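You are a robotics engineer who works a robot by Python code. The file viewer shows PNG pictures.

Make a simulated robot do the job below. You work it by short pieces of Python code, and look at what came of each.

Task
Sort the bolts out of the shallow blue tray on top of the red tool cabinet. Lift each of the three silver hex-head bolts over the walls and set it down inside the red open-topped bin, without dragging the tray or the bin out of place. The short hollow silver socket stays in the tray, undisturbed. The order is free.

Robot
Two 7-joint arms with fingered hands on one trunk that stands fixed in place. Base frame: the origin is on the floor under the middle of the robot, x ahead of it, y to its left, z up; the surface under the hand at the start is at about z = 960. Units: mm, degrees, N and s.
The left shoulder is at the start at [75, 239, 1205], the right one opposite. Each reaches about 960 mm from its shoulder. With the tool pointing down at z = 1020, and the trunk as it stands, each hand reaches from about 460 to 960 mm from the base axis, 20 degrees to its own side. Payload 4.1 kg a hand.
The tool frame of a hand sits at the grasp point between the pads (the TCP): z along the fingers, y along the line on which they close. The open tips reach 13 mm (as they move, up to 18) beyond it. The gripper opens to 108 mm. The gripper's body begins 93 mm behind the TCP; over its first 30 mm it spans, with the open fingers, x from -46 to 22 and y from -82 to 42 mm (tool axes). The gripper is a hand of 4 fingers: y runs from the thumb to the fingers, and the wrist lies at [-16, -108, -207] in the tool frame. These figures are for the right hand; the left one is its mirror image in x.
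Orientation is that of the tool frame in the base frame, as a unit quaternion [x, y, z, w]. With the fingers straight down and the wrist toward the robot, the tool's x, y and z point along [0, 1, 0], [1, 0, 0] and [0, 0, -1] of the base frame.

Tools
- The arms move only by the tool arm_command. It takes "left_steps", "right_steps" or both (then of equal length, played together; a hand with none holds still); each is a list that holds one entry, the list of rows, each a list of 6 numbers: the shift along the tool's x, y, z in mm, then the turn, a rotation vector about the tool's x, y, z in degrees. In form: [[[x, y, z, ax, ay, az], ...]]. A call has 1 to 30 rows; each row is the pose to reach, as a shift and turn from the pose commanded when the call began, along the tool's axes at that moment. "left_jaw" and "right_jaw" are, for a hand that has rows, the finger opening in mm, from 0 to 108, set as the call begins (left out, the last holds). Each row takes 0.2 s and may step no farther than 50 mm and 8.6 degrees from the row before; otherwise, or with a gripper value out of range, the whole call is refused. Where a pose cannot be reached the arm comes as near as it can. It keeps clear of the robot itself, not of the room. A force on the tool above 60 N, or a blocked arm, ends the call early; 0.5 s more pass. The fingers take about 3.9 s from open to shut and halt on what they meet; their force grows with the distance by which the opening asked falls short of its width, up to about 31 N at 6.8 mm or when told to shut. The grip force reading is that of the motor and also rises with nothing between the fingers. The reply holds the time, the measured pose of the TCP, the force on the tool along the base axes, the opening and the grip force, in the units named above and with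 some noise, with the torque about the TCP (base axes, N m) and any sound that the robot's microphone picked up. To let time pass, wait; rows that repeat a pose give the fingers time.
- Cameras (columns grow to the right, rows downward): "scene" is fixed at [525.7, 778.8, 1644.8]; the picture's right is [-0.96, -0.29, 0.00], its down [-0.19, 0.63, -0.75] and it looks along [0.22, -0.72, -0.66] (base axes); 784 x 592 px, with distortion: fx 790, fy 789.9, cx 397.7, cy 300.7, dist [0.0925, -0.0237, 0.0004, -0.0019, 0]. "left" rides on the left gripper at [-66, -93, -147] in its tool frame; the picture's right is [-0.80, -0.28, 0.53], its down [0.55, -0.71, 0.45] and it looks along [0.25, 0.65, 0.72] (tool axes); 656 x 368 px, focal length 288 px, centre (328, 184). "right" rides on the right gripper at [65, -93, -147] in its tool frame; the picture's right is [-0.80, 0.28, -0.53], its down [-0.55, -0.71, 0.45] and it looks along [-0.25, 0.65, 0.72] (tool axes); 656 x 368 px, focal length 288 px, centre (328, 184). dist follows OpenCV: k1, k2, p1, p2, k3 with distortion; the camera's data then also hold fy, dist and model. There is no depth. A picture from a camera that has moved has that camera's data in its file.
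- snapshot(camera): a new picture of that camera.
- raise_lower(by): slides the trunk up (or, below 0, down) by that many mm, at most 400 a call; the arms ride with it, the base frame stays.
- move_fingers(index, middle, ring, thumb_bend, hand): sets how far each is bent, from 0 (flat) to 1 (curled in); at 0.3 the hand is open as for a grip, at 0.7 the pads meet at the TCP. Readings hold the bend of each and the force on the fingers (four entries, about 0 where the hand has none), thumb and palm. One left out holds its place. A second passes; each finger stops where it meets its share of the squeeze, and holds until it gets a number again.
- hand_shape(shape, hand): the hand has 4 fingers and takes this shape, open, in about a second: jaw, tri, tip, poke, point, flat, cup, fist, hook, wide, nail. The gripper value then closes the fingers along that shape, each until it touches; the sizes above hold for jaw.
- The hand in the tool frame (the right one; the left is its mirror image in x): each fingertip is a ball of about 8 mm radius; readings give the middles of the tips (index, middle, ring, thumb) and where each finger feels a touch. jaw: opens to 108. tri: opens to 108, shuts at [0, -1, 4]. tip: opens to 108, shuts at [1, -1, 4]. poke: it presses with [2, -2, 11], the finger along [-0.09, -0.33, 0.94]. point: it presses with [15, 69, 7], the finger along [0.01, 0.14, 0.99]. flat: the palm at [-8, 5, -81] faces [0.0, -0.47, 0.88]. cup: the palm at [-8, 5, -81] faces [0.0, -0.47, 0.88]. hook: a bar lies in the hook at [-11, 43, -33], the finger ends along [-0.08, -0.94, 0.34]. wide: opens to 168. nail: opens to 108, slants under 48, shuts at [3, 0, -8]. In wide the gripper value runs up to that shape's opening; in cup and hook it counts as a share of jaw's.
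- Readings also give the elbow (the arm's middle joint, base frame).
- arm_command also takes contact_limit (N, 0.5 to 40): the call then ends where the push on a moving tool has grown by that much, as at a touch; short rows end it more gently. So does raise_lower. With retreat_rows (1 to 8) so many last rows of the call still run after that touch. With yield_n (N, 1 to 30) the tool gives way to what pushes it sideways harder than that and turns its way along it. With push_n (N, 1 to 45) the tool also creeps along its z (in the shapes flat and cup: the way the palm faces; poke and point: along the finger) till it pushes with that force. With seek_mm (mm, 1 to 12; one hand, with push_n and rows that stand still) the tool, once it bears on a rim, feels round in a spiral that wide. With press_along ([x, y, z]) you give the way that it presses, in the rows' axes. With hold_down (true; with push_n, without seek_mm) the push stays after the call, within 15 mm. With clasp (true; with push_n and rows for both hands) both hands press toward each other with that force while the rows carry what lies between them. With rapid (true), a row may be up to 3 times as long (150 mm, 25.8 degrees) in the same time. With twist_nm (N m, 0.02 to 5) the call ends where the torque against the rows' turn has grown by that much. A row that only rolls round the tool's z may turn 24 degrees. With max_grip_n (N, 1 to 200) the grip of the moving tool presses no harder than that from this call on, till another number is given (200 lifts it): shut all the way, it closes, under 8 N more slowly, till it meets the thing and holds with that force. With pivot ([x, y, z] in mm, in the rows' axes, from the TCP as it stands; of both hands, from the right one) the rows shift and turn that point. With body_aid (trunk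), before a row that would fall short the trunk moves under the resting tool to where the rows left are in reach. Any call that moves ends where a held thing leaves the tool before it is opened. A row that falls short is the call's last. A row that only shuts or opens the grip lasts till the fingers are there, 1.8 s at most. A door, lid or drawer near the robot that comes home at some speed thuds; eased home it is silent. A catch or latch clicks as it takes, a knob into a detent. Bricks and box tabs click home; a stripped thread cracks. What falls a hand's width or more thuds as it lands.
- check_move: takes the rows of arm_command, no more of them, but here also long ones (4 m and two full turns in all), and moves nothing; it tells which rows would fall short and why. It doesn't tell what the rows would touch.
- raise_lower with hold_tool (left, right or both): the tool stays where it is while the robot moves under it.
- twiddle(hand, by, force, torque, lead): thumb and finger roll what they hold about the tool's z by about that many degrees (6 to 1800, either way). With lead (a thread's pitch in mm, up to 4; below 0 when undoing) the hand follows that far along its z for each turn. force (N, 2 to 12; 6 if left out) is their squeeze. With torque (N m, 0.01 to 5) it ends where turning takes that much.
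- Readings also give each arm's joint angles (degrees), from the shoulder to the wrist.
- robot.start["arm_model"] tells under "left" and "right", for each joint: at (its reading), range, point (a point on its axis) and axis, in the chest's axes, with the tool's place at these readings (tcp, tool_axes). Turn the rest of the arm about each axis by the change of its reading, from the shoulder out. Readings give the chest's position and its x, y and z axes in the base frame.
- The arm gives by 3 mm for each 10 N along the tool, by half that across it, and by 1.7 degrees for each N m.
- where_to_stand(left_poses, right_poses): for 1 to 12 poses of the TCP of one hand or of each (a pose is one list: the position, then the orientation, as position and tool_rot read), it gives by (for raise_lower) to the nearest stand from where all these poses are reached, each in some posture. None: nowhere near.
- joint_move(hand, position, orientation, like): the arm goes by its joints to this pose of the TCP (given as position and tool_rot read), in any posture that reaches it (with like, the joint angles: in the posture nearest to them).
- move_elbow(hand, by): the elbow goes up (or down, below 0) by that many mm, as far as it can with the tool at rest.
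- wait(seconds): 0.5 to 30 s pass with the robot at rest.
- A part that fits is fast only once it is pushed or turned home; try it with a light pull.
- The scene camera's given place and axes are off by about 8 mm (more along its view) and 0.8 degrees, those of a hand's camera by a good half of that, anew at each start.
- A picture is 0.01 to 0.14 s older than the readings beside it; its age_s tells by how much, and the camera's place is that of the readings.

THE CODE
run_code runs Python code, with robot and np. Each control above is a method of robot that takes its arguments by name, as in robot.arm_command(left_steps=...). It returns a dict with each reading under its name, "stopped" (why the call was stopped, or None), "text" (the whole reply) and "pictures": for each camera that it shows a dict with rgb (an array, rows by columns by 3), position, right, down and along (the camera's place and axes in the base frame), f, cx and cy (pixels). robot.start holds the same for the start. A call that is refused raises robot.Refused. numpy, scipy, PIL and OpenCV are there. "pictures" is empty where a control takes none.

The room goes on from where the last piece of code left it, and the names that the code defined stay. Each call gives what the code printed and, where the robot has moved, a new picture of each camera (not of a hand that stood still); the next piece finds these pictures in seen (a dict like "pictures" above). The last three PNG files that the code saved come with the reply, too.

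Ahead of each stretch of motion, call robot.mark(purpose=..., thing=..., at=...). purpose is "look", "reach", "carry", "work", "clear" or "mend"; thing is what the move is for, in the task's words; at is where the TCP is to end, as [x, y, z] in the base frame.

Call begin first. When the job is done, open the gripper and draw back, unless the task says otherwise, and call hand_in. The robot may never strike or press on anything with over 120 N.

Request:
begin()

```text
The code runs in /workdir/runs/start0.
clock: 0.0
left_position: [487.5, 466.7, 1226.7]
left_tool_rot: [0.707, 0.707, -0.002, 0.0]
left_force: [-0.8, 0.8, 0.0]
left_moment: [0.01, 0.03, 0.0]
left_width: 107.7
left_gripper_force: 0.1
left_shape: jaw
left_bend: [0.3, 0.3, 0.3, 0.3]
left_finger forces: [0.0, 0.1, 0.1, 0.0, 0.0, 0.1]
left_fingertips: [[-9.6, 60.9, 4.3], [10.0, 60.5, 4.2], [27.6, 62.2, -0.1], [7.2, -60.5, 1.7]]
left_joint angles: [12.2, 93.9, 24.9, 125.0, 91.0, -88.6, 39.8]
left_elbow: [118.7, 619.7, 1250.2]
right_position: [636.1, -0.3, 1206.7]
right_tool_rot: [0.707, 0.707, -0.001, 0.0]
right_force: [-0.3, -0.4, 0.1]
right_moment: [0.01, 0.0, 0.01]
right_width: 107.7
right_gripper_force: 0.1
right_shape: jaw
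right_bend: [0.3, 0.3, 0.3, 0.3]
right_finger forces: [0.0, 0.0, 0.0, 0.0, 0.0, 0.0]
right_fingertips: [[10.0, 61.2, 4.1], [-9.8, 62.3, 4.9], [-27.3, 61.3, -0.2], [-7.9, -61.2, 2.3]]
right_joint angles: [99.9, 41.0, -59.6, 87.5, -109.5, 94.0, -115.1]
right_elbow: [447.6, -335.3, 1341.5]
trunk travel left (down, up): [-711.0, 229.0]
chest position: [3.9, 1.8, 1203.1]
chest axes: [[1.0, 0.0, -0.0036], [0.0, 1.0, -0.0017], [0.0036, 0.0017, 1.0]]
at 0 s; pictures: scene, right, left
```

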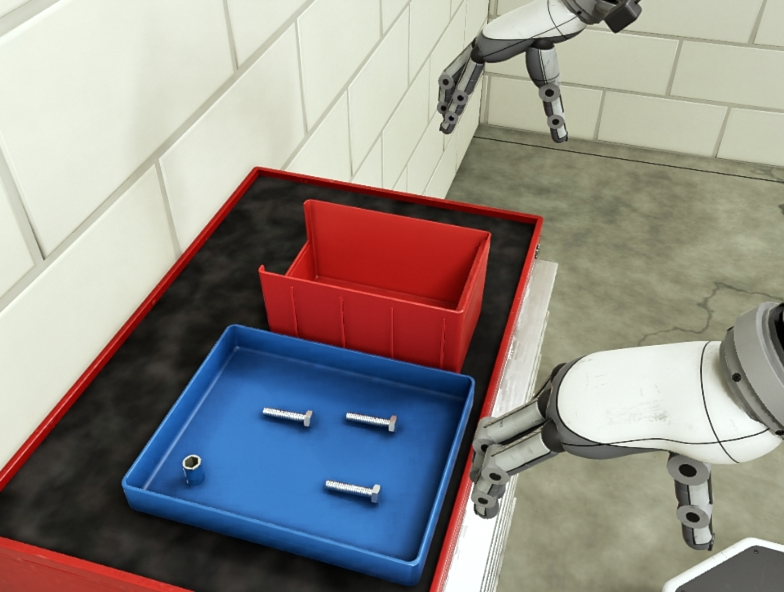

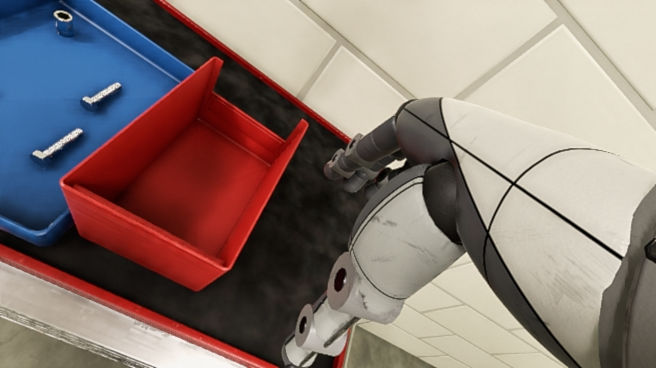

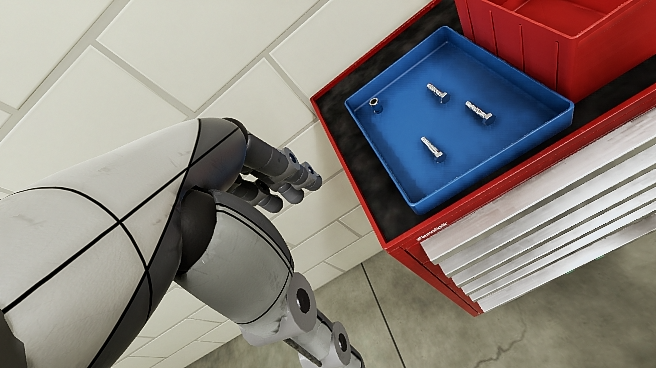

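```python
from PIL import Image
import cv2
P0=robot.start['pictures']
for k,v in P0.items():
    print(k,{a:(b if a!='rgb' else b.shape) for a,b in v.items()})
print({k:v for k,v in robot.start.items() if k not in('pictures','text')})
def crop(p,box,s,name):
    im=Image.fromarray(np.asarray(p['rgb']).astype(np.uint8)).crop(box)
    im=im.resize((im.width*s,im.height*s),Image.BICUBIC); im.save(name)
crop(P0['scene'],(160,380,420,520),5,'a.png')
crop(P0['left'],(340,60,520,180),6,'b.png')
crop(P0['right'],(0,0,180,180),6,'c.png')
```

```text
scene {'position': array([ 525.7,  778.8, 1644.8]), 'right': array([-0.9572, -0.2893,  0.    ]), 'down': array([-0.1917,  0.6343, -0.7489]), 'along': array([ 0.2166, -0.7169, -0.6626]), 'f': 790.0, 'cx': 397.7, 'cy': 300.7, 'fy': 789.9, 'dist': array([ 0.0925, -0.0237,  0.0004, -0.0019,  0.    ]), 'model': 'radial', 'age_s': 0.119, 'rgb': (592, 784, 3)}
right {'position': array([ 542.3,   65.4, 1352.8]), 'right': array([ 0.2826, -0.799 ,  0.5308]), 'down': array([-0.7067, -0.5476, -0.448 ]), 'along': array([ 0.6485, -0.2484, -0.7195]), 'f': 287.5, 'cx': 328.0, 'cy': 184.0, 'age_s': 0.092, 'rgb': (368, 656, 3)}
left {'position': array([ 395.7,  401.9, 1373.6]), 'right': array([-0.2833, -0.7981, -0.5316]), 'down': array([-0.7053,  0.5491, -0.4483]), 'along': array([ 0.6498,  0.248 , -0.7185]), 'f': 287.5, 'cx': 328.0, 'cy': 184.0, 'age_s': 0.093, 'rgb': (368, 656, 3)}
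{'stopped': None, 'clock': 0.0, 'left_position': [487.5, 466.7, 1226.7], 'left_tool_rot': [0.707, 0.707, -0.002, 0.0], 'left_force': [-0.8, 0.8, 0.0], 'left_moment': [0.01, 0.03, 0.0], 'left_width': 107.7, 'left_gripper_force': 0.1, 'left_shape': 'jaw', 'left_bend': [0.3, 0.3, 0.3, 0.3], 'left_finger forces': [0.0, 0.1, 0.1, 0.0, 0.0, 0.1], 'left_fingertips': [[-9.6, 60.9, 4.3], [10.0, 60.5, 4.2], [27.6, 62.2, -0.1], [7.2, -60.5, 1.7]], 'left_joint angles': [12.2, 93.9, 24.9, 125.0, 91.0, -88.6, 39.8], 'left_elbow': [118.7, 619.7, 1250.2], 'right_position': [636.1, -0.3, 1206.7], 'right_tool_rot': [0.707, 0.707, -0.001, 0.0], 'right_force': [-0.3, -0.4, 0.1], 'right_moment': [0.01, 0.0, 0.01], 'right_width': 107.7, 'right_gripper_force': 0.1, 'right_shape': 'jaw', 'right_bend': [0.3, 0.3, 0.3, 0.3], 'right_finger forces': [0.0, 0.0, 0.0, 0.0, 0.0, 0.0], 'right_fingertips': [[10.0, 61.2, 4.1], [-9.8, 62.3, 4.9], [-27.3, 61.3, -0.2], [-7.9, -61.2, 2.3]], 'right_joint angles': [99.9, 41.0, -59.6, 87.5, -109.5, 94.0, -115.1], 'right_elbow': [447.6, -335.3, 1341.5], 'trunk travel left (down, up)': [-711.0, 229.0], 'chest position': [3.9, 1.8, 1203.1], 'chest axes': [[1.0, 0.0, -0.0036], [0.0, 1.0, -0.0017], [0.0036, 0.0017, 1.0]], 'arm_model': {'left': {'at': [12.17, 93.94, 24.9, 125.05, 91.03, -88.6, 39.77], 'range': [[-66.0, 170.0], [-23.0, 147.0], [-147.0, 147.0], [2.0, 144.0], [-164.0, 164.0], [-115.0, 115.0], [-172.0, 172.0]], 'point': [[65.7, 163.6, 0.8], [70.2, 237.0, 1.4], [75.8, 351.4, 10.1], [113.8, 615.7, 49.2], [195.6, 572.2, 109.0], [369.2, 478.5, 234.3], [402.6, 478.6, 190.6]], 'axis': [[0.0011, -0.9548, -0.2972], [0.9768, -0.0626, 0.2048], [-0.048, -0.996, -0.0756], [0.6006, 0.0317, -0.7989], [-0.6258, 0.6405, -0.4451], [-0.5083, -0.7678, -0.3901], [-0.6067, -0.0022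, 0.7949]], 'slides': [False, False, False, False, False, False, False], 'tcp': [478.7, 462.9, 28.0], 'tool_axes': [[-0.0003, 1.0, 0.0026], [1.0, 0.0002, 0.0061], [0.0061, 0.0026, -1.0]]}, 'right': {'at': [99.89, 41.01, -59.61, 87.5, -109.48, 93.98, -115.1], 'range': [[-66.0, 170.0], [-23.0, 147.0], [-147.0, 147.0], [2.0, 144.0], [-164.0, 164.0], [-115.0, 115.0], [-172.0, 172.0]], 'point': [[65.7, -167.8, 0.2], [87.0, -233.9, 24.6], [190.4, -272.9, 55.8], [439.7, -335.0, 138.3], [498.8, -251.6, 179.6], [518.0, -21.3, 214.4], [551.4, -21.2, 170.7]], 'axis': [[-0.0011, -0.9559, 0.2939], [0.1751, -0.2895, -0.941], [0.9003, -0.3399, 0.2721], [-0.3527, -0.203, 0.9135], [0.2943, 0.9026, 0.3141], [-0.7198, 0.4255, -0.5484], [0.6067, 0.0019, -0.7949]], 'slides': [False, False, False, False, False, False, False], 'tcp': [627.5, -4.6, 8.1], 'tool_axes': [[0.0001, 1.0, 0.0025], [1.0, -0.0001, 0.0062], [0.0062, 0.0025, -1.0]]}}}
at 0 s; pictures: a.png, b.png, c.png
```

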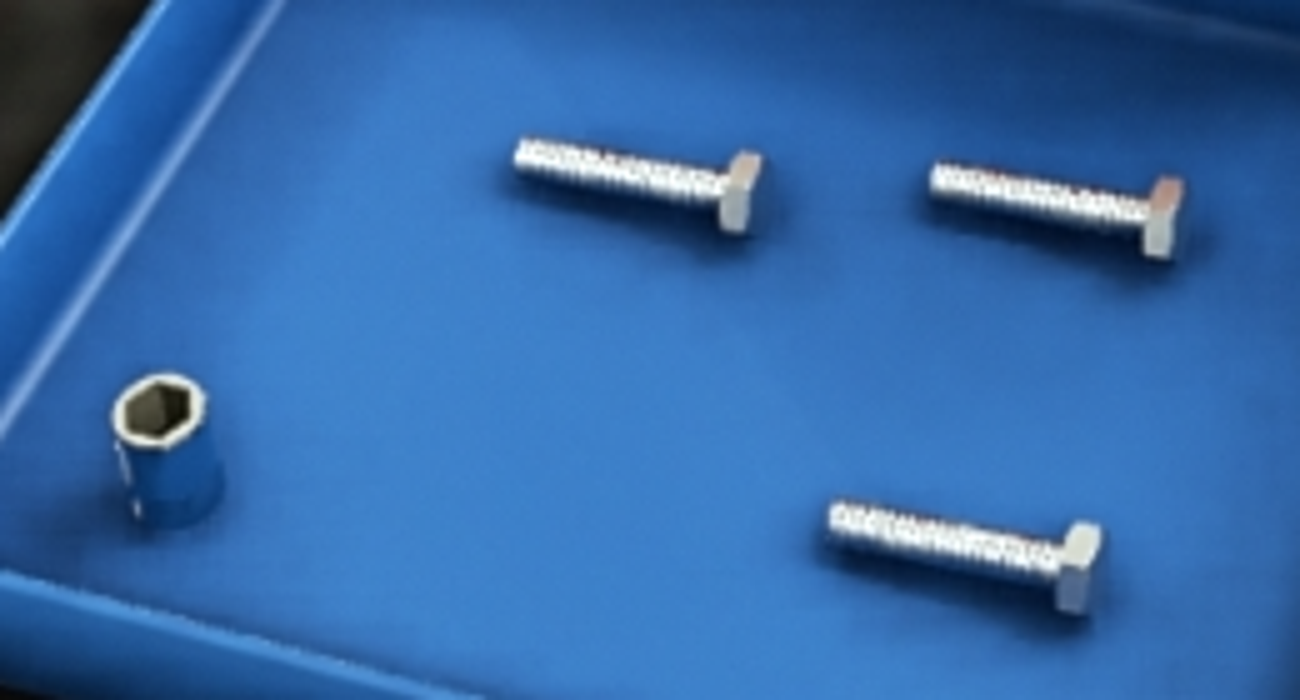

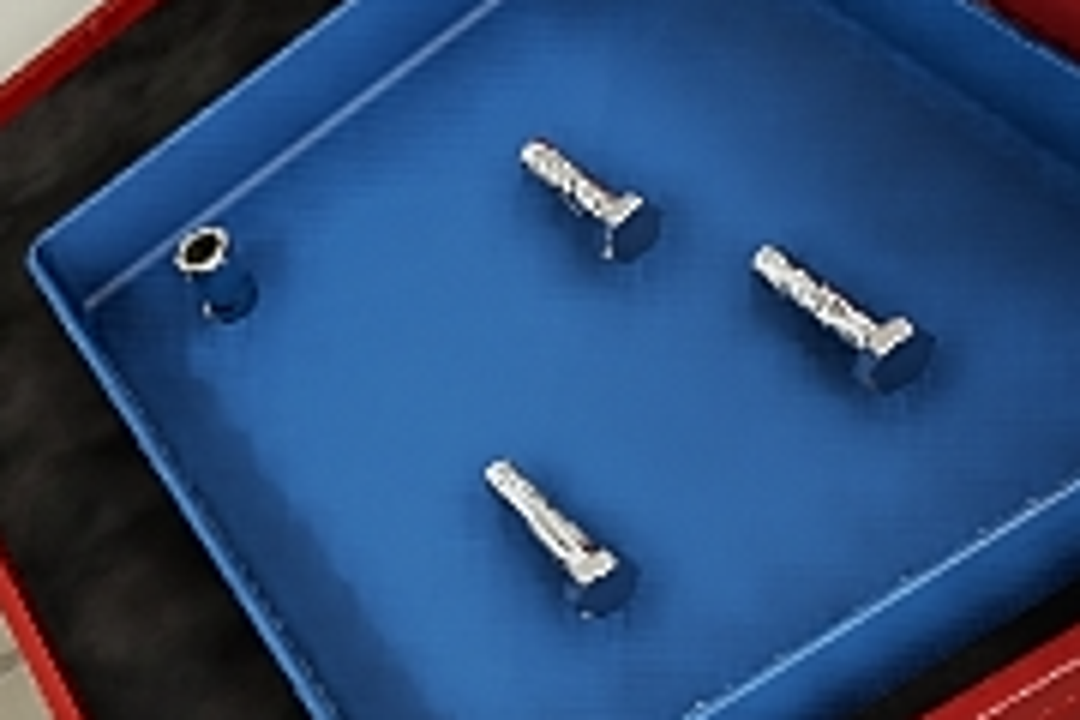

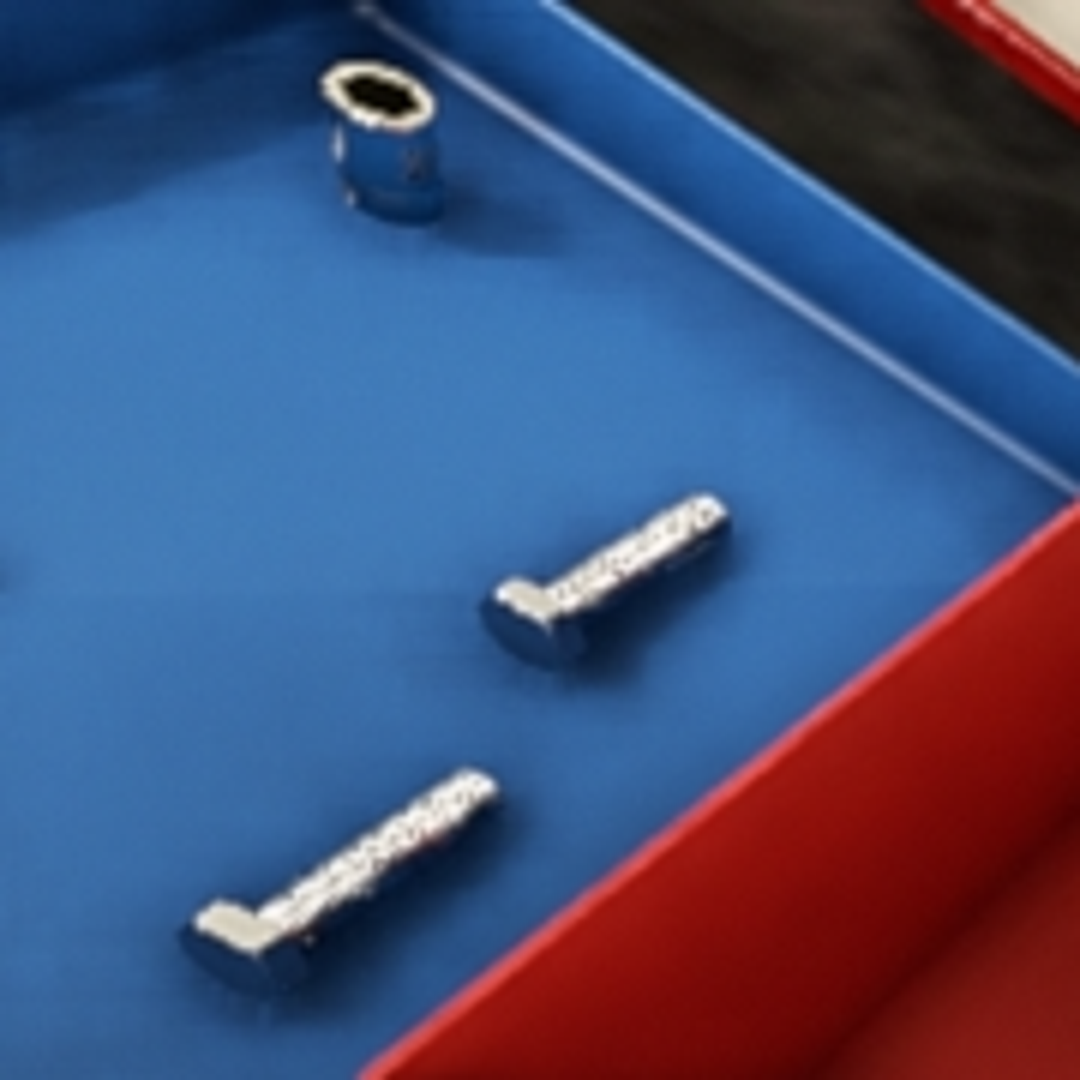

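```python
def ray(p,uv):
    u,v=uv
    if 'dist' in p:
        K=np.array([[p['f'],0,p['cx']],[0,p.get('fy',p['f']),p['cy']],[0,0,1]])
        x,y=cv2.undistortPoints(np.array([[[u,v]]],float),K,np.array(p['dist'],float))[0,0]
    else:
        x=(u-p['cx'])/p['f']; y=(v-p['cy'])/p['f']
    d=x*np.array(p['right'])+y*np.array(p['down'])+np.array(p['along'])
    return np.array(p['position'],float),d/np.linalg.norm(d)
def proj(p,X):
    d=np.array(X,float)-p['position']
    x=d@p['right']/(d@p['along']); y=d@p['down']/(d@p['along'])
    if 'dist' in p:
        k1,k2,p1,p2,k3=p['dist']; r2=x*x+y*y; s=1+k1*r2+k2*r2*r2+k3*r2**3
        x,y=x*s+2*p1*x*y+p2*(r2+2*x*x), y*s+p1*(r2+2*y*y)+2*p2*x*y
    return np.array([p['cx']+p['f']*x,p['cy']+p.get('fy',p['f'])*y])
def tri(obs):
    A=np.zeros((3,3));b=np.zeros(3)
    for p,uv in obs:
        o,d=ray(p,uv);M=np.eye(3)-np.outer(d,d);A+=M;b+=M@o
    X=np.linalg.solve(A,b)
    return X,[np.round(proj(p,X)-uv,1) for p,uv in obs]
def onz(p,uv,z):
    o,d=ray(p,uv);return o+d*(z-o[2])/d[2]
S,L,R=P0['scene'],P0['left'],P0['right']
s=lambda x,y:(160+x/5-.5,380+y/5-.5)
l=lambda x,y:(340+x/6-.5,60+y/6-.5)
r=lambda x,y:(x/6-.5,y/6-.5)
F={'sock':[(S,s(160,410)),(L,l(203,249)),(R,r(379,95))],
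'Atip':[(S,s(518,156)),(L,l(530,152)),(R,r(717,510))],
'Ahead':[(S,s(741,192)),(L,l(630,225)),(R,r(532,622))],
'Btip':[(S,s(933,181)),(L,l(763,257)),(R,r(484,785))],
'Bhead':[(S,s(1164,217)),(L,l(895,353)),(R,r(243,948))],
'Ctip':[(S,s(831,519)),(L,l(495,470))],
'Chead':[(S,s(1079,567)),(L,l(600,582))],
'bin_near_left':[(S,(463,314)),(R,(62,181)),(L,(574,38))],
'bin_near_right':[(S,(490,233)),(R,(228,269))],
'bin_far_left':[(S,(262,267)),(R,(218,58))],
'bin_far_right':[(S,(307,201)),(R,(305,121))],
'tray_near_right':[(S,(473,378)),(L,(573,104)),(R,(42,236))],
'tray_near_left':[(S,(418,566)),(L,(414,207))],
'tray_far_left':[(S,(124,484)),(L,(346,101))],
'tray_far_right':[(S,(232,325)),(L,(444,26))],
'cab_far_right':[(S,(256,168))],
}
for k,o in F.items():
    if len(o)>1:
        X,e=tri(o);print(k,np.round(X,1),e)
crop(S,(230,170,530,400),4,'a.png')
crop(R,(30,30,330,310),4,'b.png')
crop(L,(300,0,656,260),3,'c.png')
```

```text
sock [855.4 376.3 994.3] [array([5. , 9.5]), array([ 1.4, -2.6]), array([ 2.9, -4.3])]
Atip [826.9 278.1 970.5] [array([3.7, 8.2]), array([ 2. , -2.9]), array([ 2.3, -3.9])]
Ahead [773.4 276.1 974.7] [array([5.2, 8. ]), array([ 1.4, -2.9]), array([ 3.5, -4.2])]
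Btip [737.2 257.3 970.6] [array([4.4, 7.1]), array([ 2.1, -2.7]), array([ 3.1, -4.5])]
Bhead [683.7 255.4 974.8] [array([5.5, 7.2]), array([ 1.9, -3.3]), array([ 4.2, -5. ])]
Ctip [728.1 348.4 975.8] [array([2.7, 6.5]), array([ 0.1, -4.1])]
Chead [676.  346.1 977.3] [array([3.4, 6.8]), array([ 0.1, -4.7])]
bin_near_left [ 633.7  177.4 1082.6] [array([2.1, 4.7]), array([ 2.5, -3.2]), array([ 2.7, -4. ])]
bin_near_right [ 634.4   30.8 1087. ] [array([3.3, 1.7]), array([ 3.1, -4.2])]
bin_far_left [ 860.8  173.6 1089. ] [array([3.6, 4.8]), array([ 3.8, -3.3])]
bin_far_right [ 862.8   37.6 1087.6] [array([2.6, 4.1]), array([ 3.2, -2.6])]
tray_near_right [612.9 186.5 998.8] [array([4.4, 5.7]), array([ 4.3, -3.3]), array([ 4.5, -7. ])]
tray_near_left [610.9 420.3 999.4] [array([4.7, 6.8]), array([-0.2, -4.8])]
tray_far_left [ 903.1  421.3 1003.2] [array([2.1, 7.6]), array([ 0. , -3.7])]
tray_far_right [ 904.9  191.1 1002.1] [array([0.8, 6.3]), array([ 0.7, -4.5])]
at 0 s; pictures: a.png, b.png, c.png
```

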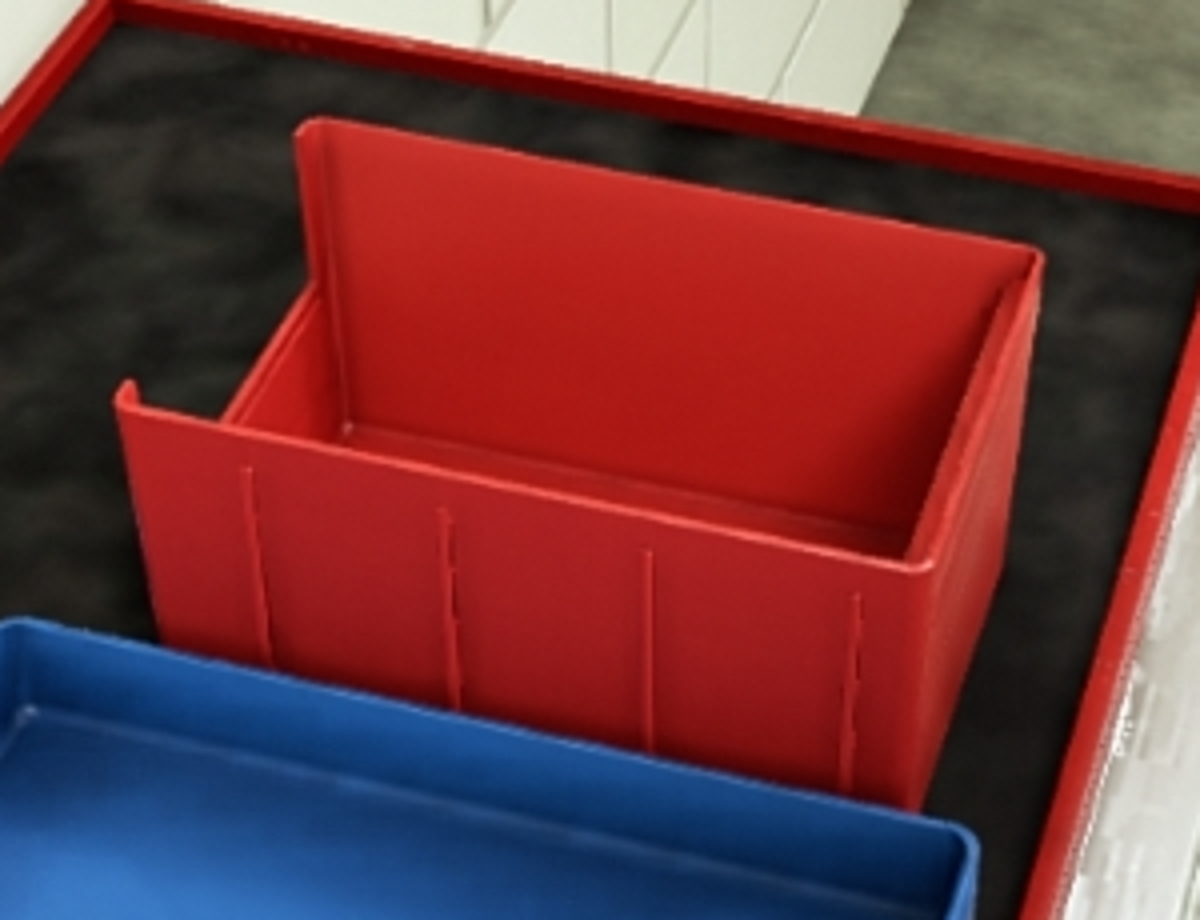

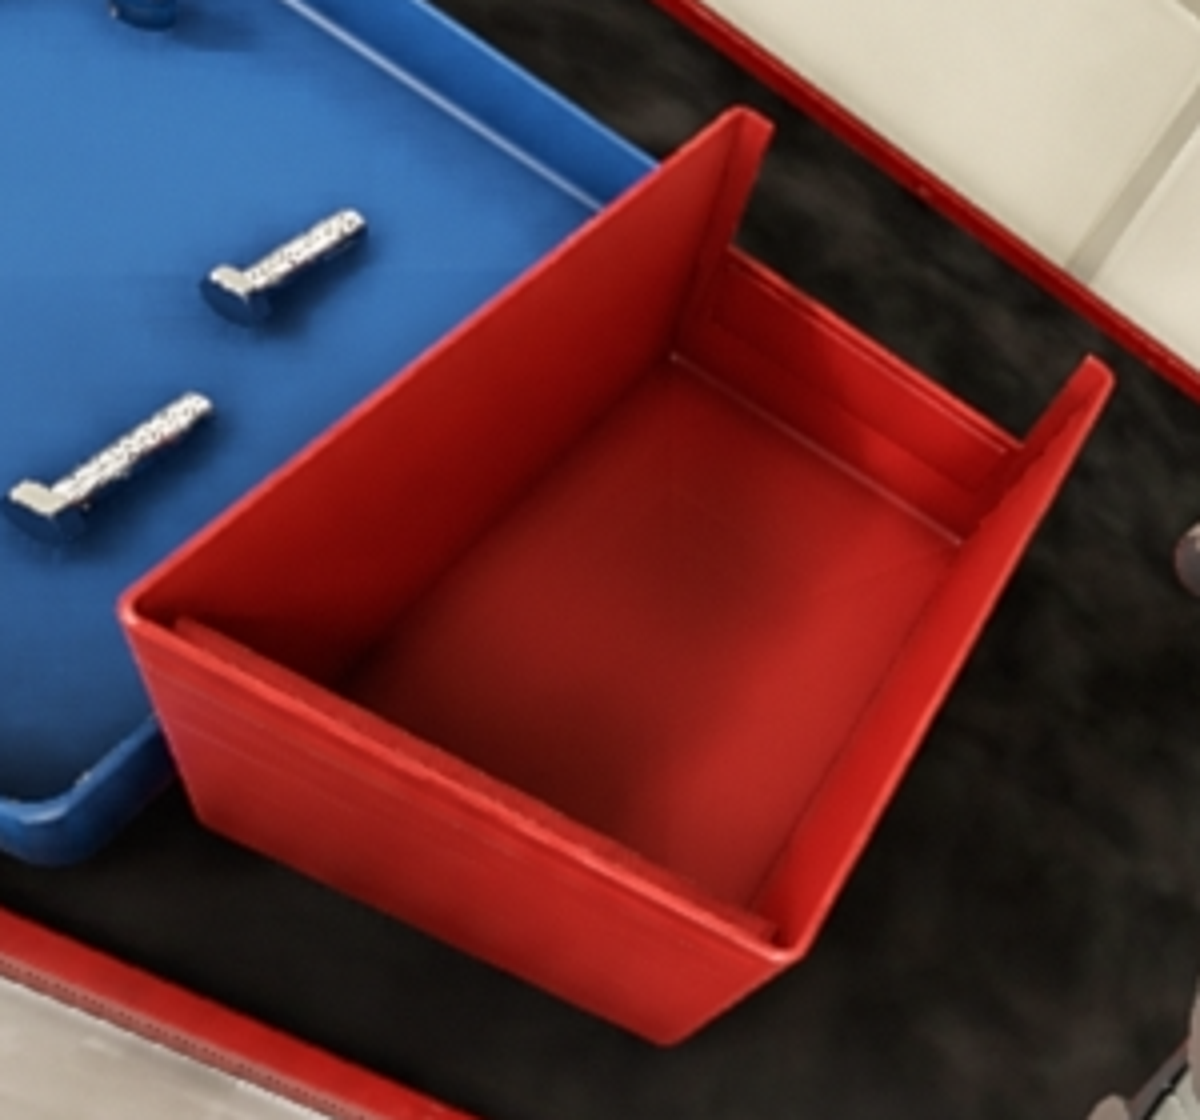

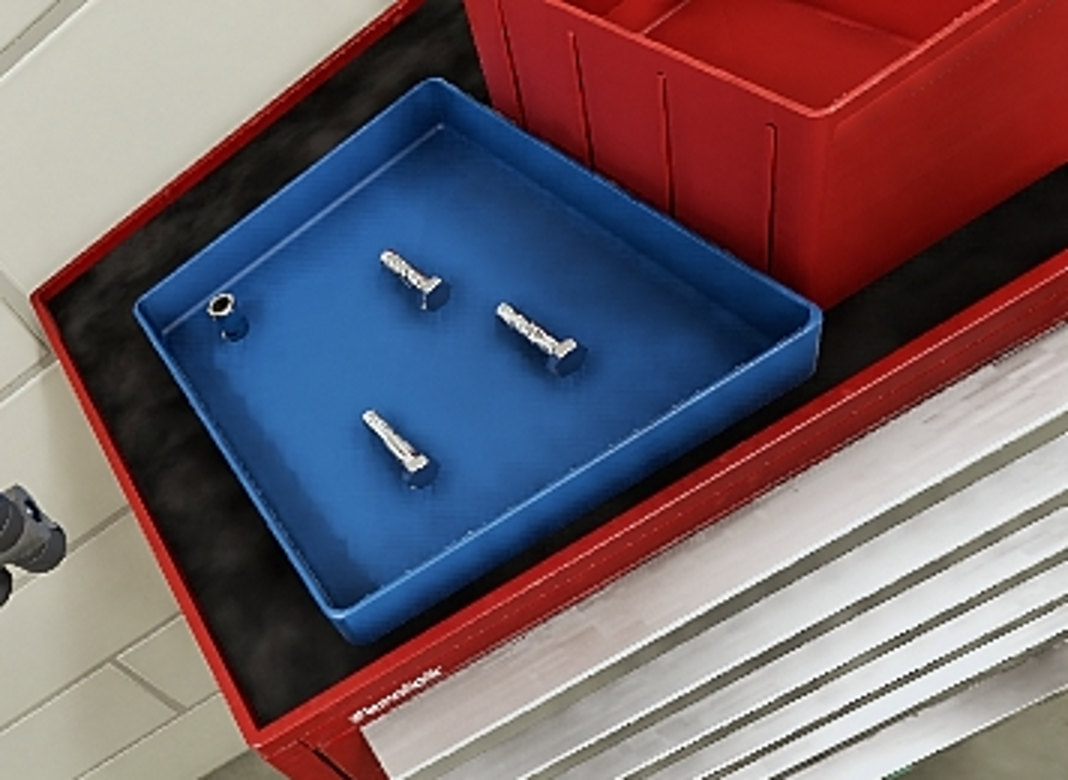

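```python
from scipy.spatial.transform import Rotation as Rot, Slerp
from PIL import ImageDraw
st=robot.start
def tips(rd,h):
    Rm=Rot.from_quat(rd[h+'_tool_rot']).as_matrix()
    return np.array(rd[h+'_position'])+np.array(rd[h+'_fingertips'])@Rm.T
def overlay(p,box,s,name,pts,rad=8):
    im=Image.fromarray(np.asarray(p['rgb']).astype(np.uint8)).crop(box)
    im=im.resize((im.width*s,im.height*s),Image.BICUBIC); d=ImageDraw.Draw(im)
    for X in pts:
        uv=(proj(p,X)+.5-np.array(box[:2]))*s
        rr=rad*p['f']/((np.array(X)-p['position'])@p['along'])*s
        d.ellipse([uv[0]-rr,uv[1]-rr,uv[0]+rr,uv[1]+rr],outline=(0,255,0))
    im.save(name)
overlay(S,(420,0,660,160),5,'a.png',tips(st,'right'))
overlay(S,(450,280,784,570),4,'b.png',tips(st,'left'))
overlay(L,(180,100,420,368),4,'c.png',tips(st,'left'))
def Rz(yaw):  # tool down; yaw 0: tool y along base x
    return Rot.from_euler('z',yaw,degrees=True)*Rot.from_matrix(np.array([[0,1,0],[1,0,0],[0,0,-1]]).T)
poses=[[*p,*Rz(y).as_quat()] for p,y in [((793,277,970),-88),((703,256,970),-88),((695,347,970),-88),((790,95,975),0),((790,95,1130),0),((793,277,1130),-88)]]
print(robot.where_to_stand(left_poses=[list(map(float,p)) for p in poses])['text'])
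```

```text
by: None
at 0 s; pictures: scene, a.png, b.png, c.png
```

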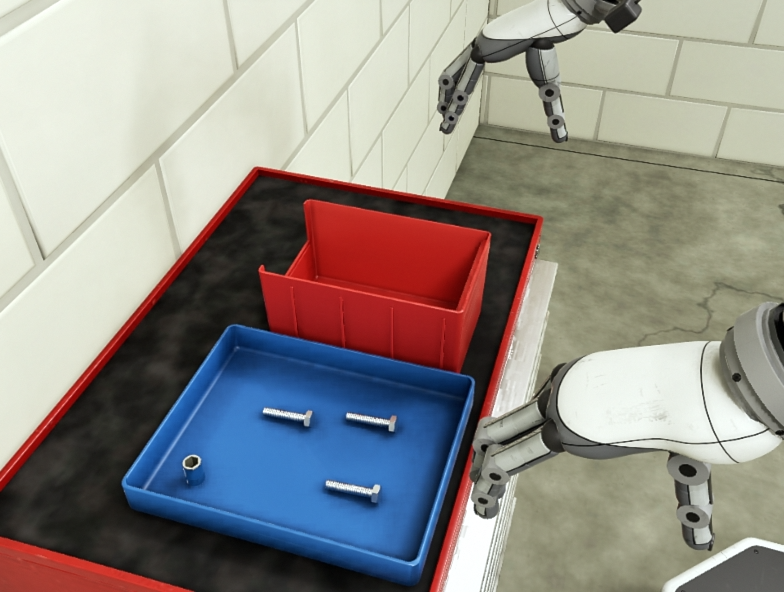

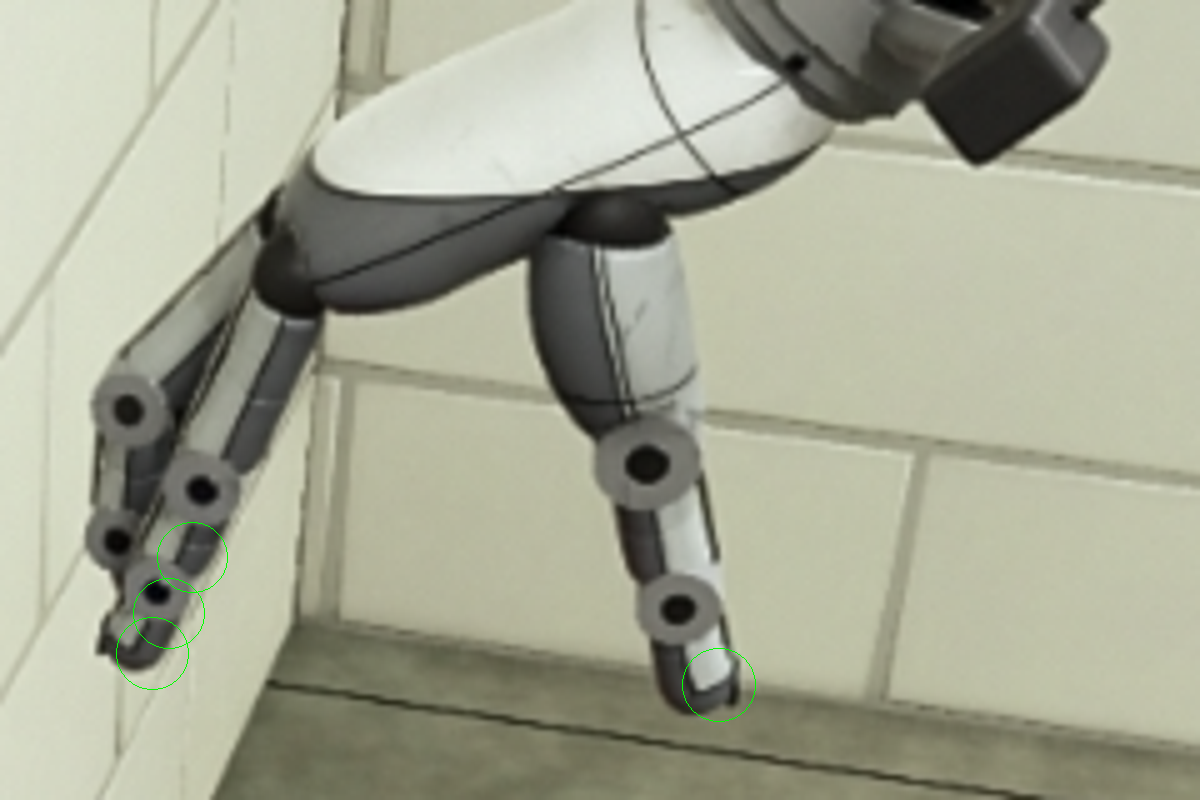

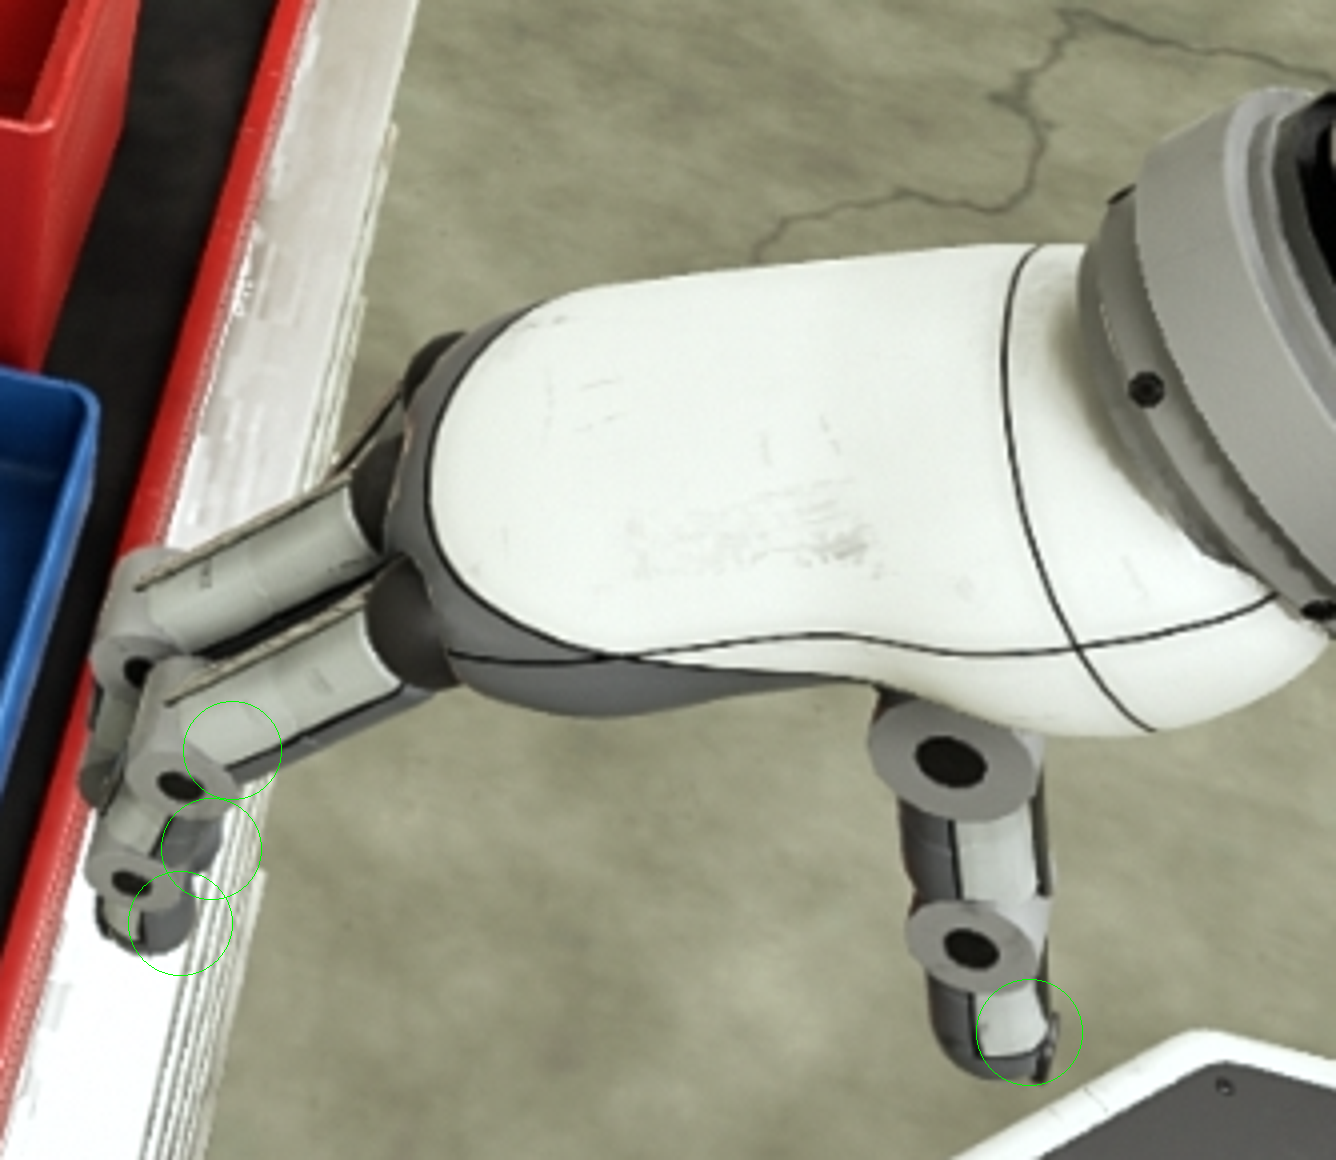

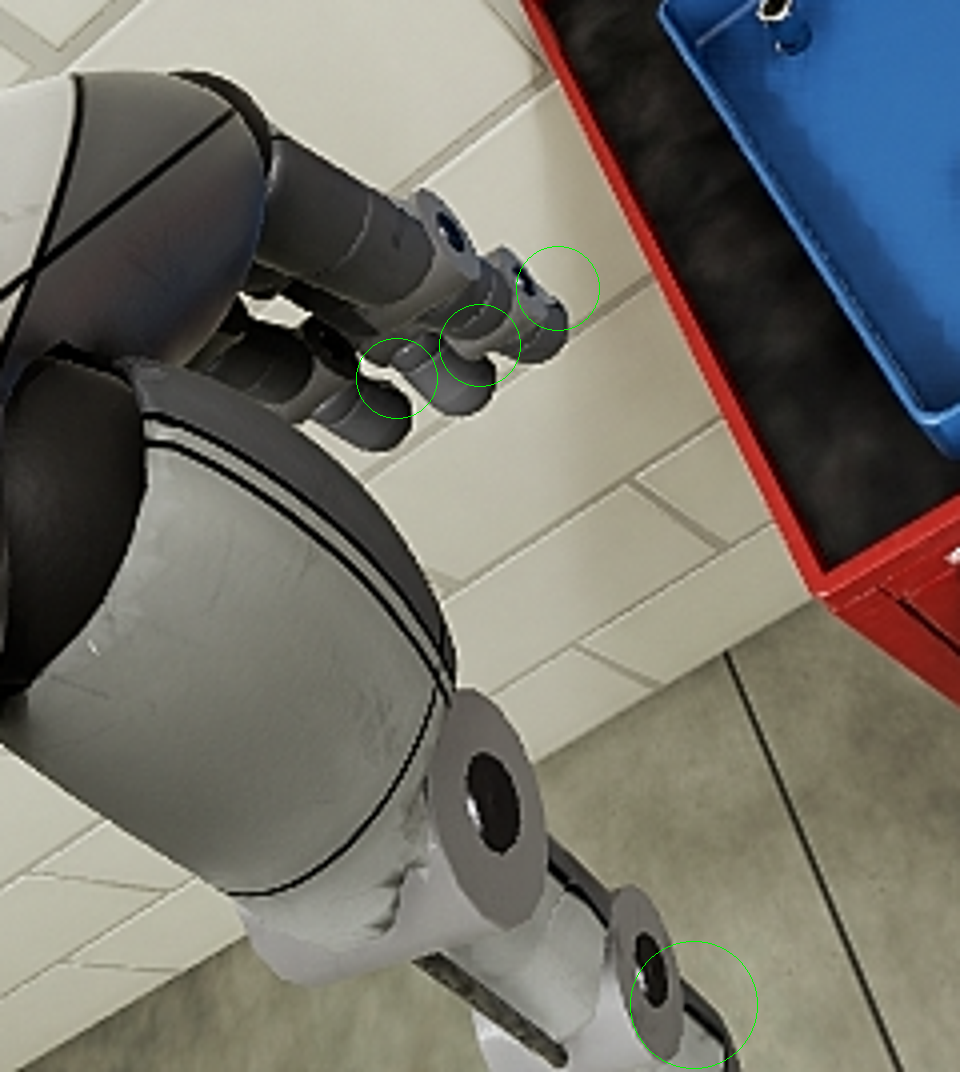

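```python
def wts(h,lst):
    poses=[list(map(float,[*p,*(Rz(y) if np.isscalar(y) else y).as_quat()])) for p,y in lst]
    return robot.where_to_stand(**{h+'_poses':poses})['text'].split('\n')[0]
for h in ('left','right'):
    for p in [(793,277,970),(703,256,970),(695,347,970),(780,95,975),(780,95,1130)]:
        print(h,p,[(y,wts(h,[(p,y)])) for y in (-88,-60,-30,0,30,60,92)])
```

```text
left (793, 277, 970) [(-88, 'by: None'), (-60, 'by: None'), (-30, 'by: 0.0'), (0, 'by: 0.0'), (30, 'by: 0.0'), (60, 'by: 0.0'), (92, 'by: None')]
left (703, 256, 970) [(-88, 'by: 0.0'), (-60, 'by: 0.0'), (-30, 'by: 0.0'), (0, 'by: 0.0'), (30, 'by: 0.0'), (60, 'by: 0.0'), (92, 'by: 0.0')]
left (695, 347, 970) [(-88, 'by: 0.0'), (-60, 'by: 0.0'), (-30, 'by: 0.0'), (0, 'by: 0.0'), (30, 'by: 0.0'), (60, 'by: 0.0'), (92, 'by: 0.0')]
left (780, 95, 975) [(-88, 'by: None'), (-60, 'by: 0.0'), (-30, 'by: 0.0'), (0, 'by: 0.0'), (30, 'by: 0.0'), (60, 'by: 100.0'), (92, 'by: None')]
left (780, 95, 1130) [(-88, 'by: None'), (-60, 'by: 100.0'), (-30, 'by: 100.0'), (0, 'by: 100.0'), (30, 'by: 200.0'), (60, 'by: 200.0'), (92, 'by: None')]
right (793, 277, 970) [(-88, 'by: None'), (-60, 'by: None'), (-30, 'by: None'), (0, 'by: None'), (30, 'by: None'), (60, 'by: None'), (92, 'by: None')]
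right (703, 256, 970) [(-88, 'by: None'), (-60, 'by: None'), (-30, 'by: None'), (0, 'by: 0.0'), (30, 'by: 0.0'), (60, 'by: 0.0'), (92, 'by: None')]
right (695, 347, 970) [(-88, 'by: None'), (-60, 'by: None'), (-30, 'by: None'), (0, 'by: None'), (30, 'by: None'), (60, 'by: None'), (92, 'by: None')]
right (780, 95, 975) [(-88, 'by: None'), (-60, 'by: None'), (-30, 'by: None'), (0, 'by: 0.0'), (30, 'by: 0.0'), (60, 'by: 0.0'), (92, 'by: None')]
right (780, 95, 1130) [(-88, 'by: None'), (-60, 'by: None'), (-30, 'by: None'), (0, 'by: 100.0'), (30, 'by: 100.0'), (60, 'by: 100.0'), (92, 'by: None')]
at 0 s; pictures: scene
```

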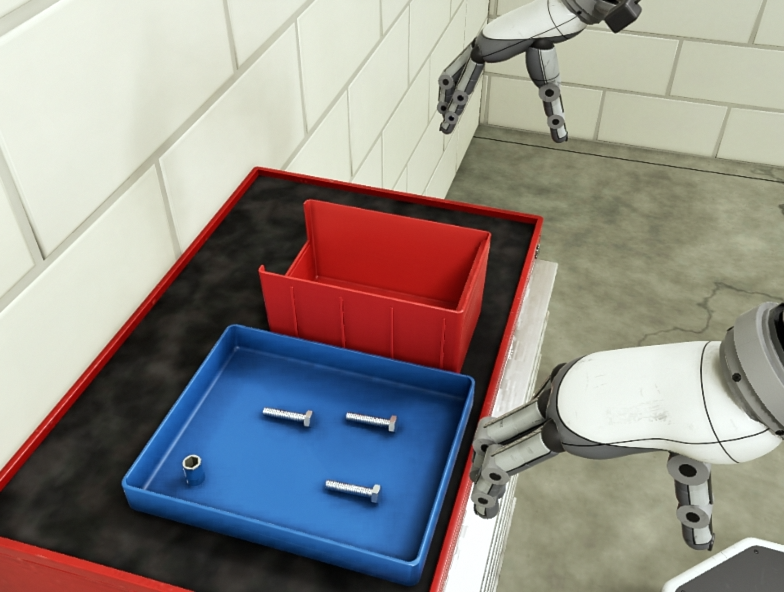

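```python
from scipy.optimize import least_squares
AM=st['arm_model']
def fk(h,q,chest=None,full=False):
    m=AM[h]; Rm=np.eye(3); t=np.zeros(3); pts=[]
    for i in range(7):
        a=np.array(m['axis'][i]);a/=np.linalg.norm(a); p=np.array(m['point'][i])
        pts.append(Rm@p+t)
        Ri=Rot.from_rotvec(a*np.radians(q[i]-m['at'][i])).as_matrix()
        t=Rm@(p-Ri@p)+t; Rm=Rm@Ri
    C=np.array(st['chest axes']).T; c=np.array(st['chest position']) if chest is None else np.array(chest)
    pos=C@(Rm@np.array(m['tcp'])+t)+c; T=C@Rm@np.array(m['tool_axes']).T
    if full: return pos,T,[C@p+c for p in pts]
    return pos,T
print(fk('left',st['left_joint angles'],full=True))
def ik(h,p,Rr,q0,dz=0):
    lo,hi=np.array(AM[h]['range']).T
    ch=np.array(st['chest position'])+[0,0,dz]
    def f(q):
        pos,T=fk(h,q,ch)
        return np.r_[pos-p,5*np.degrees((Rot.from_matrix(T)*Rr.inv()).as_rotvec()),0.01*(q-q0)]
    s_=least_squares(f,np.clip(q0,lo+1,hi-1),bounds=(lo,hi))
    return s_.x,np.linalg.norm(s_.fun[:6])
def RL(yaw,lean=0,pitch=0): # lean about tool y: fingers toward tool +x ; pitch about tool x
    return Rz(yaw)*Rot.from_euler('y',lean,degrees=True)*Rot.from_euler('x',pitch,degrees=True)
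q0=np.array(st['left_joint angles'])
print(RL(-88,15).as_matrix())
for p in [(790,277,970),(790,277,1120),(703,256,970),(703,256,1120),(695,347,970)]:
  for lean in (0,5,10,15,20,25):
    q,e=ik('left',np.array(p),RL(-88,lean),q0)
    print(p,lean,np.round(q),round(e,1),wts('left',[(p,RL(-88,lean))]))
for p in [(760,95,975),(760,95,1120),(780,95,975),(780,95,1120)]:
  for yaw in (0,-15,-30):
   for pitch in (0,15):
    q,e=ik('left',np.array(p),RL(yaw,0,pitch),q0)
    print(p,yaw,pitch,np.round(q),round(e,1),wts('left',[(p,RL(yaw,0,pitch))]))
```

```text
(array([ 482.93428304,  464.9593212 , 1228.77750593]), array([[-1.34432487e-03,  1.00001881e+00,  3.31767152e-03],
       [ 1.00000392e+00,  1.26727862e-03, -2.88950767e-04],
       [-2.91598858e-04,  3.31677825e-03, -1.00002436e+00]]), [array([  69.60288,  165.40136, 1203.38536]), array([  74.11616986,  238.80168242, 1203.84663594]), array([  79.77744607,  353.22056848, 1212.25649701]), array([ 117.97878609,  617.60198386, 1250.60741179]), array([ 199.98276528,  574.30853073, 1310.27867675]), array([ 373.99109449,  481.0416656 , 1435.33706321]), array([ 407.26958072,  481.0501766 , 1391.54383274])])
[[ 0.96533741  0.0348995   0.25866138]
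 [ 0.03371033 -0.99939083  0.00903265]
 [ 0.25881905  0.         -0.96592583]]
(790, 277, 970) 0 [ 79.  30. -31.  22.  87. -94. -83.] 0.5 by: None
(790, 277, 970) 5 [ 68.  33. -21.  45.  80. -94. -74.] 0.0 by: None
(790, 277, 970) 10 [ 63.  36. -20.  56.  80. -91. -72.] 0.0 by: None
(790, 277, 970) 15 [ 59.  38. -20.  64.  80. -87. -71.] 0.0 by: 0.0
(790, 277, 970) 20 [ 56.  39. -21.  70.  80. -82. -70.] 0.0 by: 0.0
(790, 277, 970) 25 [ 52.  41. -21.  76.  79. -78. -71.] 0.0 by: 0.0
(790, 277, 1120) 0 [  90.   34.  -32.   21.   90. -102.  -77.] 5.0 by: None
(790, 277, 1120) 5 [  81.   36.  -19.   40.   81. -104.  -69.] 0.0 by: None
(790, 277, 1120) 10 [  75.   38.  -18.   53.   82. -101.  -66.] 0.0 by: None
(790, 277, 1120) 15 [ 71.  40. -18.  61.  83. -97. -65.] 0.0 by: 100.0
(790, 277, 1120) 20 [ 68.  42. -18.  69.  82. -93. -64.] 0.0 by: 100.0
(790, 277, 1120) 25 [ 65.  44. -18.  75.  82. -89. -64.] 0.0 by: 100.0
(703, 256, 970) 0 [ 53.  39. -19.  77.  86. -98. -53.] 0.0 by: 0.0
(703, 256, 970) 5 [ 51.  41. -19.  83.  85. -94. -54.] 0.0 by: 0.0
(703, 256, 970) 10 [ 49.  43. -19.  88.  84. -90. -54.] 0.0 by: 0.0
(703, 256, 970) 15 [ 46.  44. -20.  93.  82. -85. -55.] 0.0 by: 0.0
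(703, 256, 970) 20 [ 44.  46. -20.  97.  80. -81. -56.] 0.0 by: 0.0
(703, 256, 970) 25 [ 41.  47. -21. 101.  78. -76. -56.] 0.0 by: 0.0
(703, 256, 1120) 0 [  66.   41.  -14.   75.   91. -109.  -45.] 0.0 by: 100.0
(703, 256, 1120) 5 [  64.   43.  -14.   81.   90. -105.  -46.] 0.0 by: 100.0
(703, 256, 1120) 10 [  61.   45.  -14.   86.   89. -101.  -46.] 0.0 by: 100.0
(703, 256, 1120) 15 [ 59.  46. -15.  91.  88. -97. -47.] 0.0 by: 100.0
(703, 256, 1120) 20 [ 57.  48. -15.  96.  87. -93. -48.] 0.0 by: 100.0
(703, 256, 1120) 25 [ 55.  50. -15. 100.  85. -88. -49.] 0.0 by: 0.0
(695, 347, 970) 0 [  52.   44.  -14.   71.   88. -103.  -62.] 0.0 by: 0.0
(695, 347, 970) 5 [ 49.  46. -14.  77.  88. -98. -63.] 0.0 by: 0.0
(695, 347, 970) 10 [ 46.  48. -13.  83.  87. -94. -63.] 0.0 by: 0.0
(695, 347, 970) 15 [ 43.  49. -13.  87.  87. -89. -64.] 0.0 by: 0.0
(695, 347, 970) 20 [ 40.  51. -13.  92.  86. -85. -66.] 0.0 by: 0.0
(695, 347, 970) 25 [ 37.  52. -12.  96.  85. -80. -67.] 0.0 by: 0.0
(760, 95, 975) 0 0 [ 58.  27. -43.  90.  30. -89.  54.] 0.0 by: 0.0
(760, 95, 975) 0 15 [ 66.  25. -43.  77.  45. -94.  49.] 0.0 by: 0.0
(760, 95, 975) -15 0 [ 57.  29. -40.  91.  38. -83.  39.] 0.0 by: 0.0
(760, 95, 975) -15 15 [ 66.  26. -42.  76.  50. -91.  34.] 0.0 by: 0.0
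(760, 95, 975) -30 0 [ 57.  30. -38.  89.  47. -78.  22.] 0.0 by: 0.0
(760, 95, 975) -30 15 [ 66.  26. -41.  75.  55. -88.  18.] 0.0 by: 0.0
(760, 95, 1120) 0 0 [ 72.  30. -40.  90.  42. -99.  54.] 0.0 by: 100.0
(760, 95, 1120) 0 15 [  79.   27.  -39.   75.   54. -104.   48.] 0.0 by: 100.0
(760, 95, 1120) -15 0 [ 71.  32. -37.  90.  49. -92.  39.] 0.0 by: 100.0
(760, 95, 1120) -15 15 [  78.   28.  -38.   74.   58. -100.   34.] 0.0 by: 100.0
(760, 95, 1120) -30 0 [ 70.  33. -34.  88.  57. -88.  24.] 0.0 by: 100.0
(760, 95, 1120) -30 15 [ 79.  28. -37.  72.  63. -98.  18.] 0.0 by: 100.0
(780, 95, 975) 0 0 [ 60.  26. -43.  85.  31. -86.  52.] 0.0 by: 0.0
(780, 95, 975) 0 15 [ 68.  23. -43.  70.  46. -92.  46.] 0.0 by: 0.0
(780, 95, 975) -15 0 [ 59.  27. -40.  85.  38. -80.  36.] 0.0 by: 0.0
(780, 95, 975) -15 15 [ 68.  24. -42.  70.  50. -88.  31.] 0.0 by: 0.0
(780, 95, 975) -30 0 [ 59.  29. -38.  84.  48. -76.  19.] 0.0 by: 0.0
(780, 95, 975) -30 15 [ 69.  24. -41.  68.  56. -86.  14.] 0.0 by: 0.0
(780, 95, 1120) 0 0 [ 73.  29. -40.  85.  42. -96.  52.] 0.0 by: 100.0
(780, 95, 1120) 0 15 [  81.   26.  -40.   68.   53. -101.   45.] 0.0 by: 100.0
(780, 95, 1120) -15 0 [ 72.  31. -37.  85.  48. -90.  37.] 0.0 by: 100.0
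(780, 95, 1120) -15 15 [ 81.  26. -39.  67.  57. -98.  30.] 0.0 by: 100.0
(780, 95, 1120) -30 0 [ 72.  32. -35.  83.  57. -86.  21.] 0.0 by: 100.0
(780, 95, 1120) -30 15 [ 81.  26. -37.  65.  62. -96.  14.] 0.0 by: 100.0
at 0 s; pictures: scene
```

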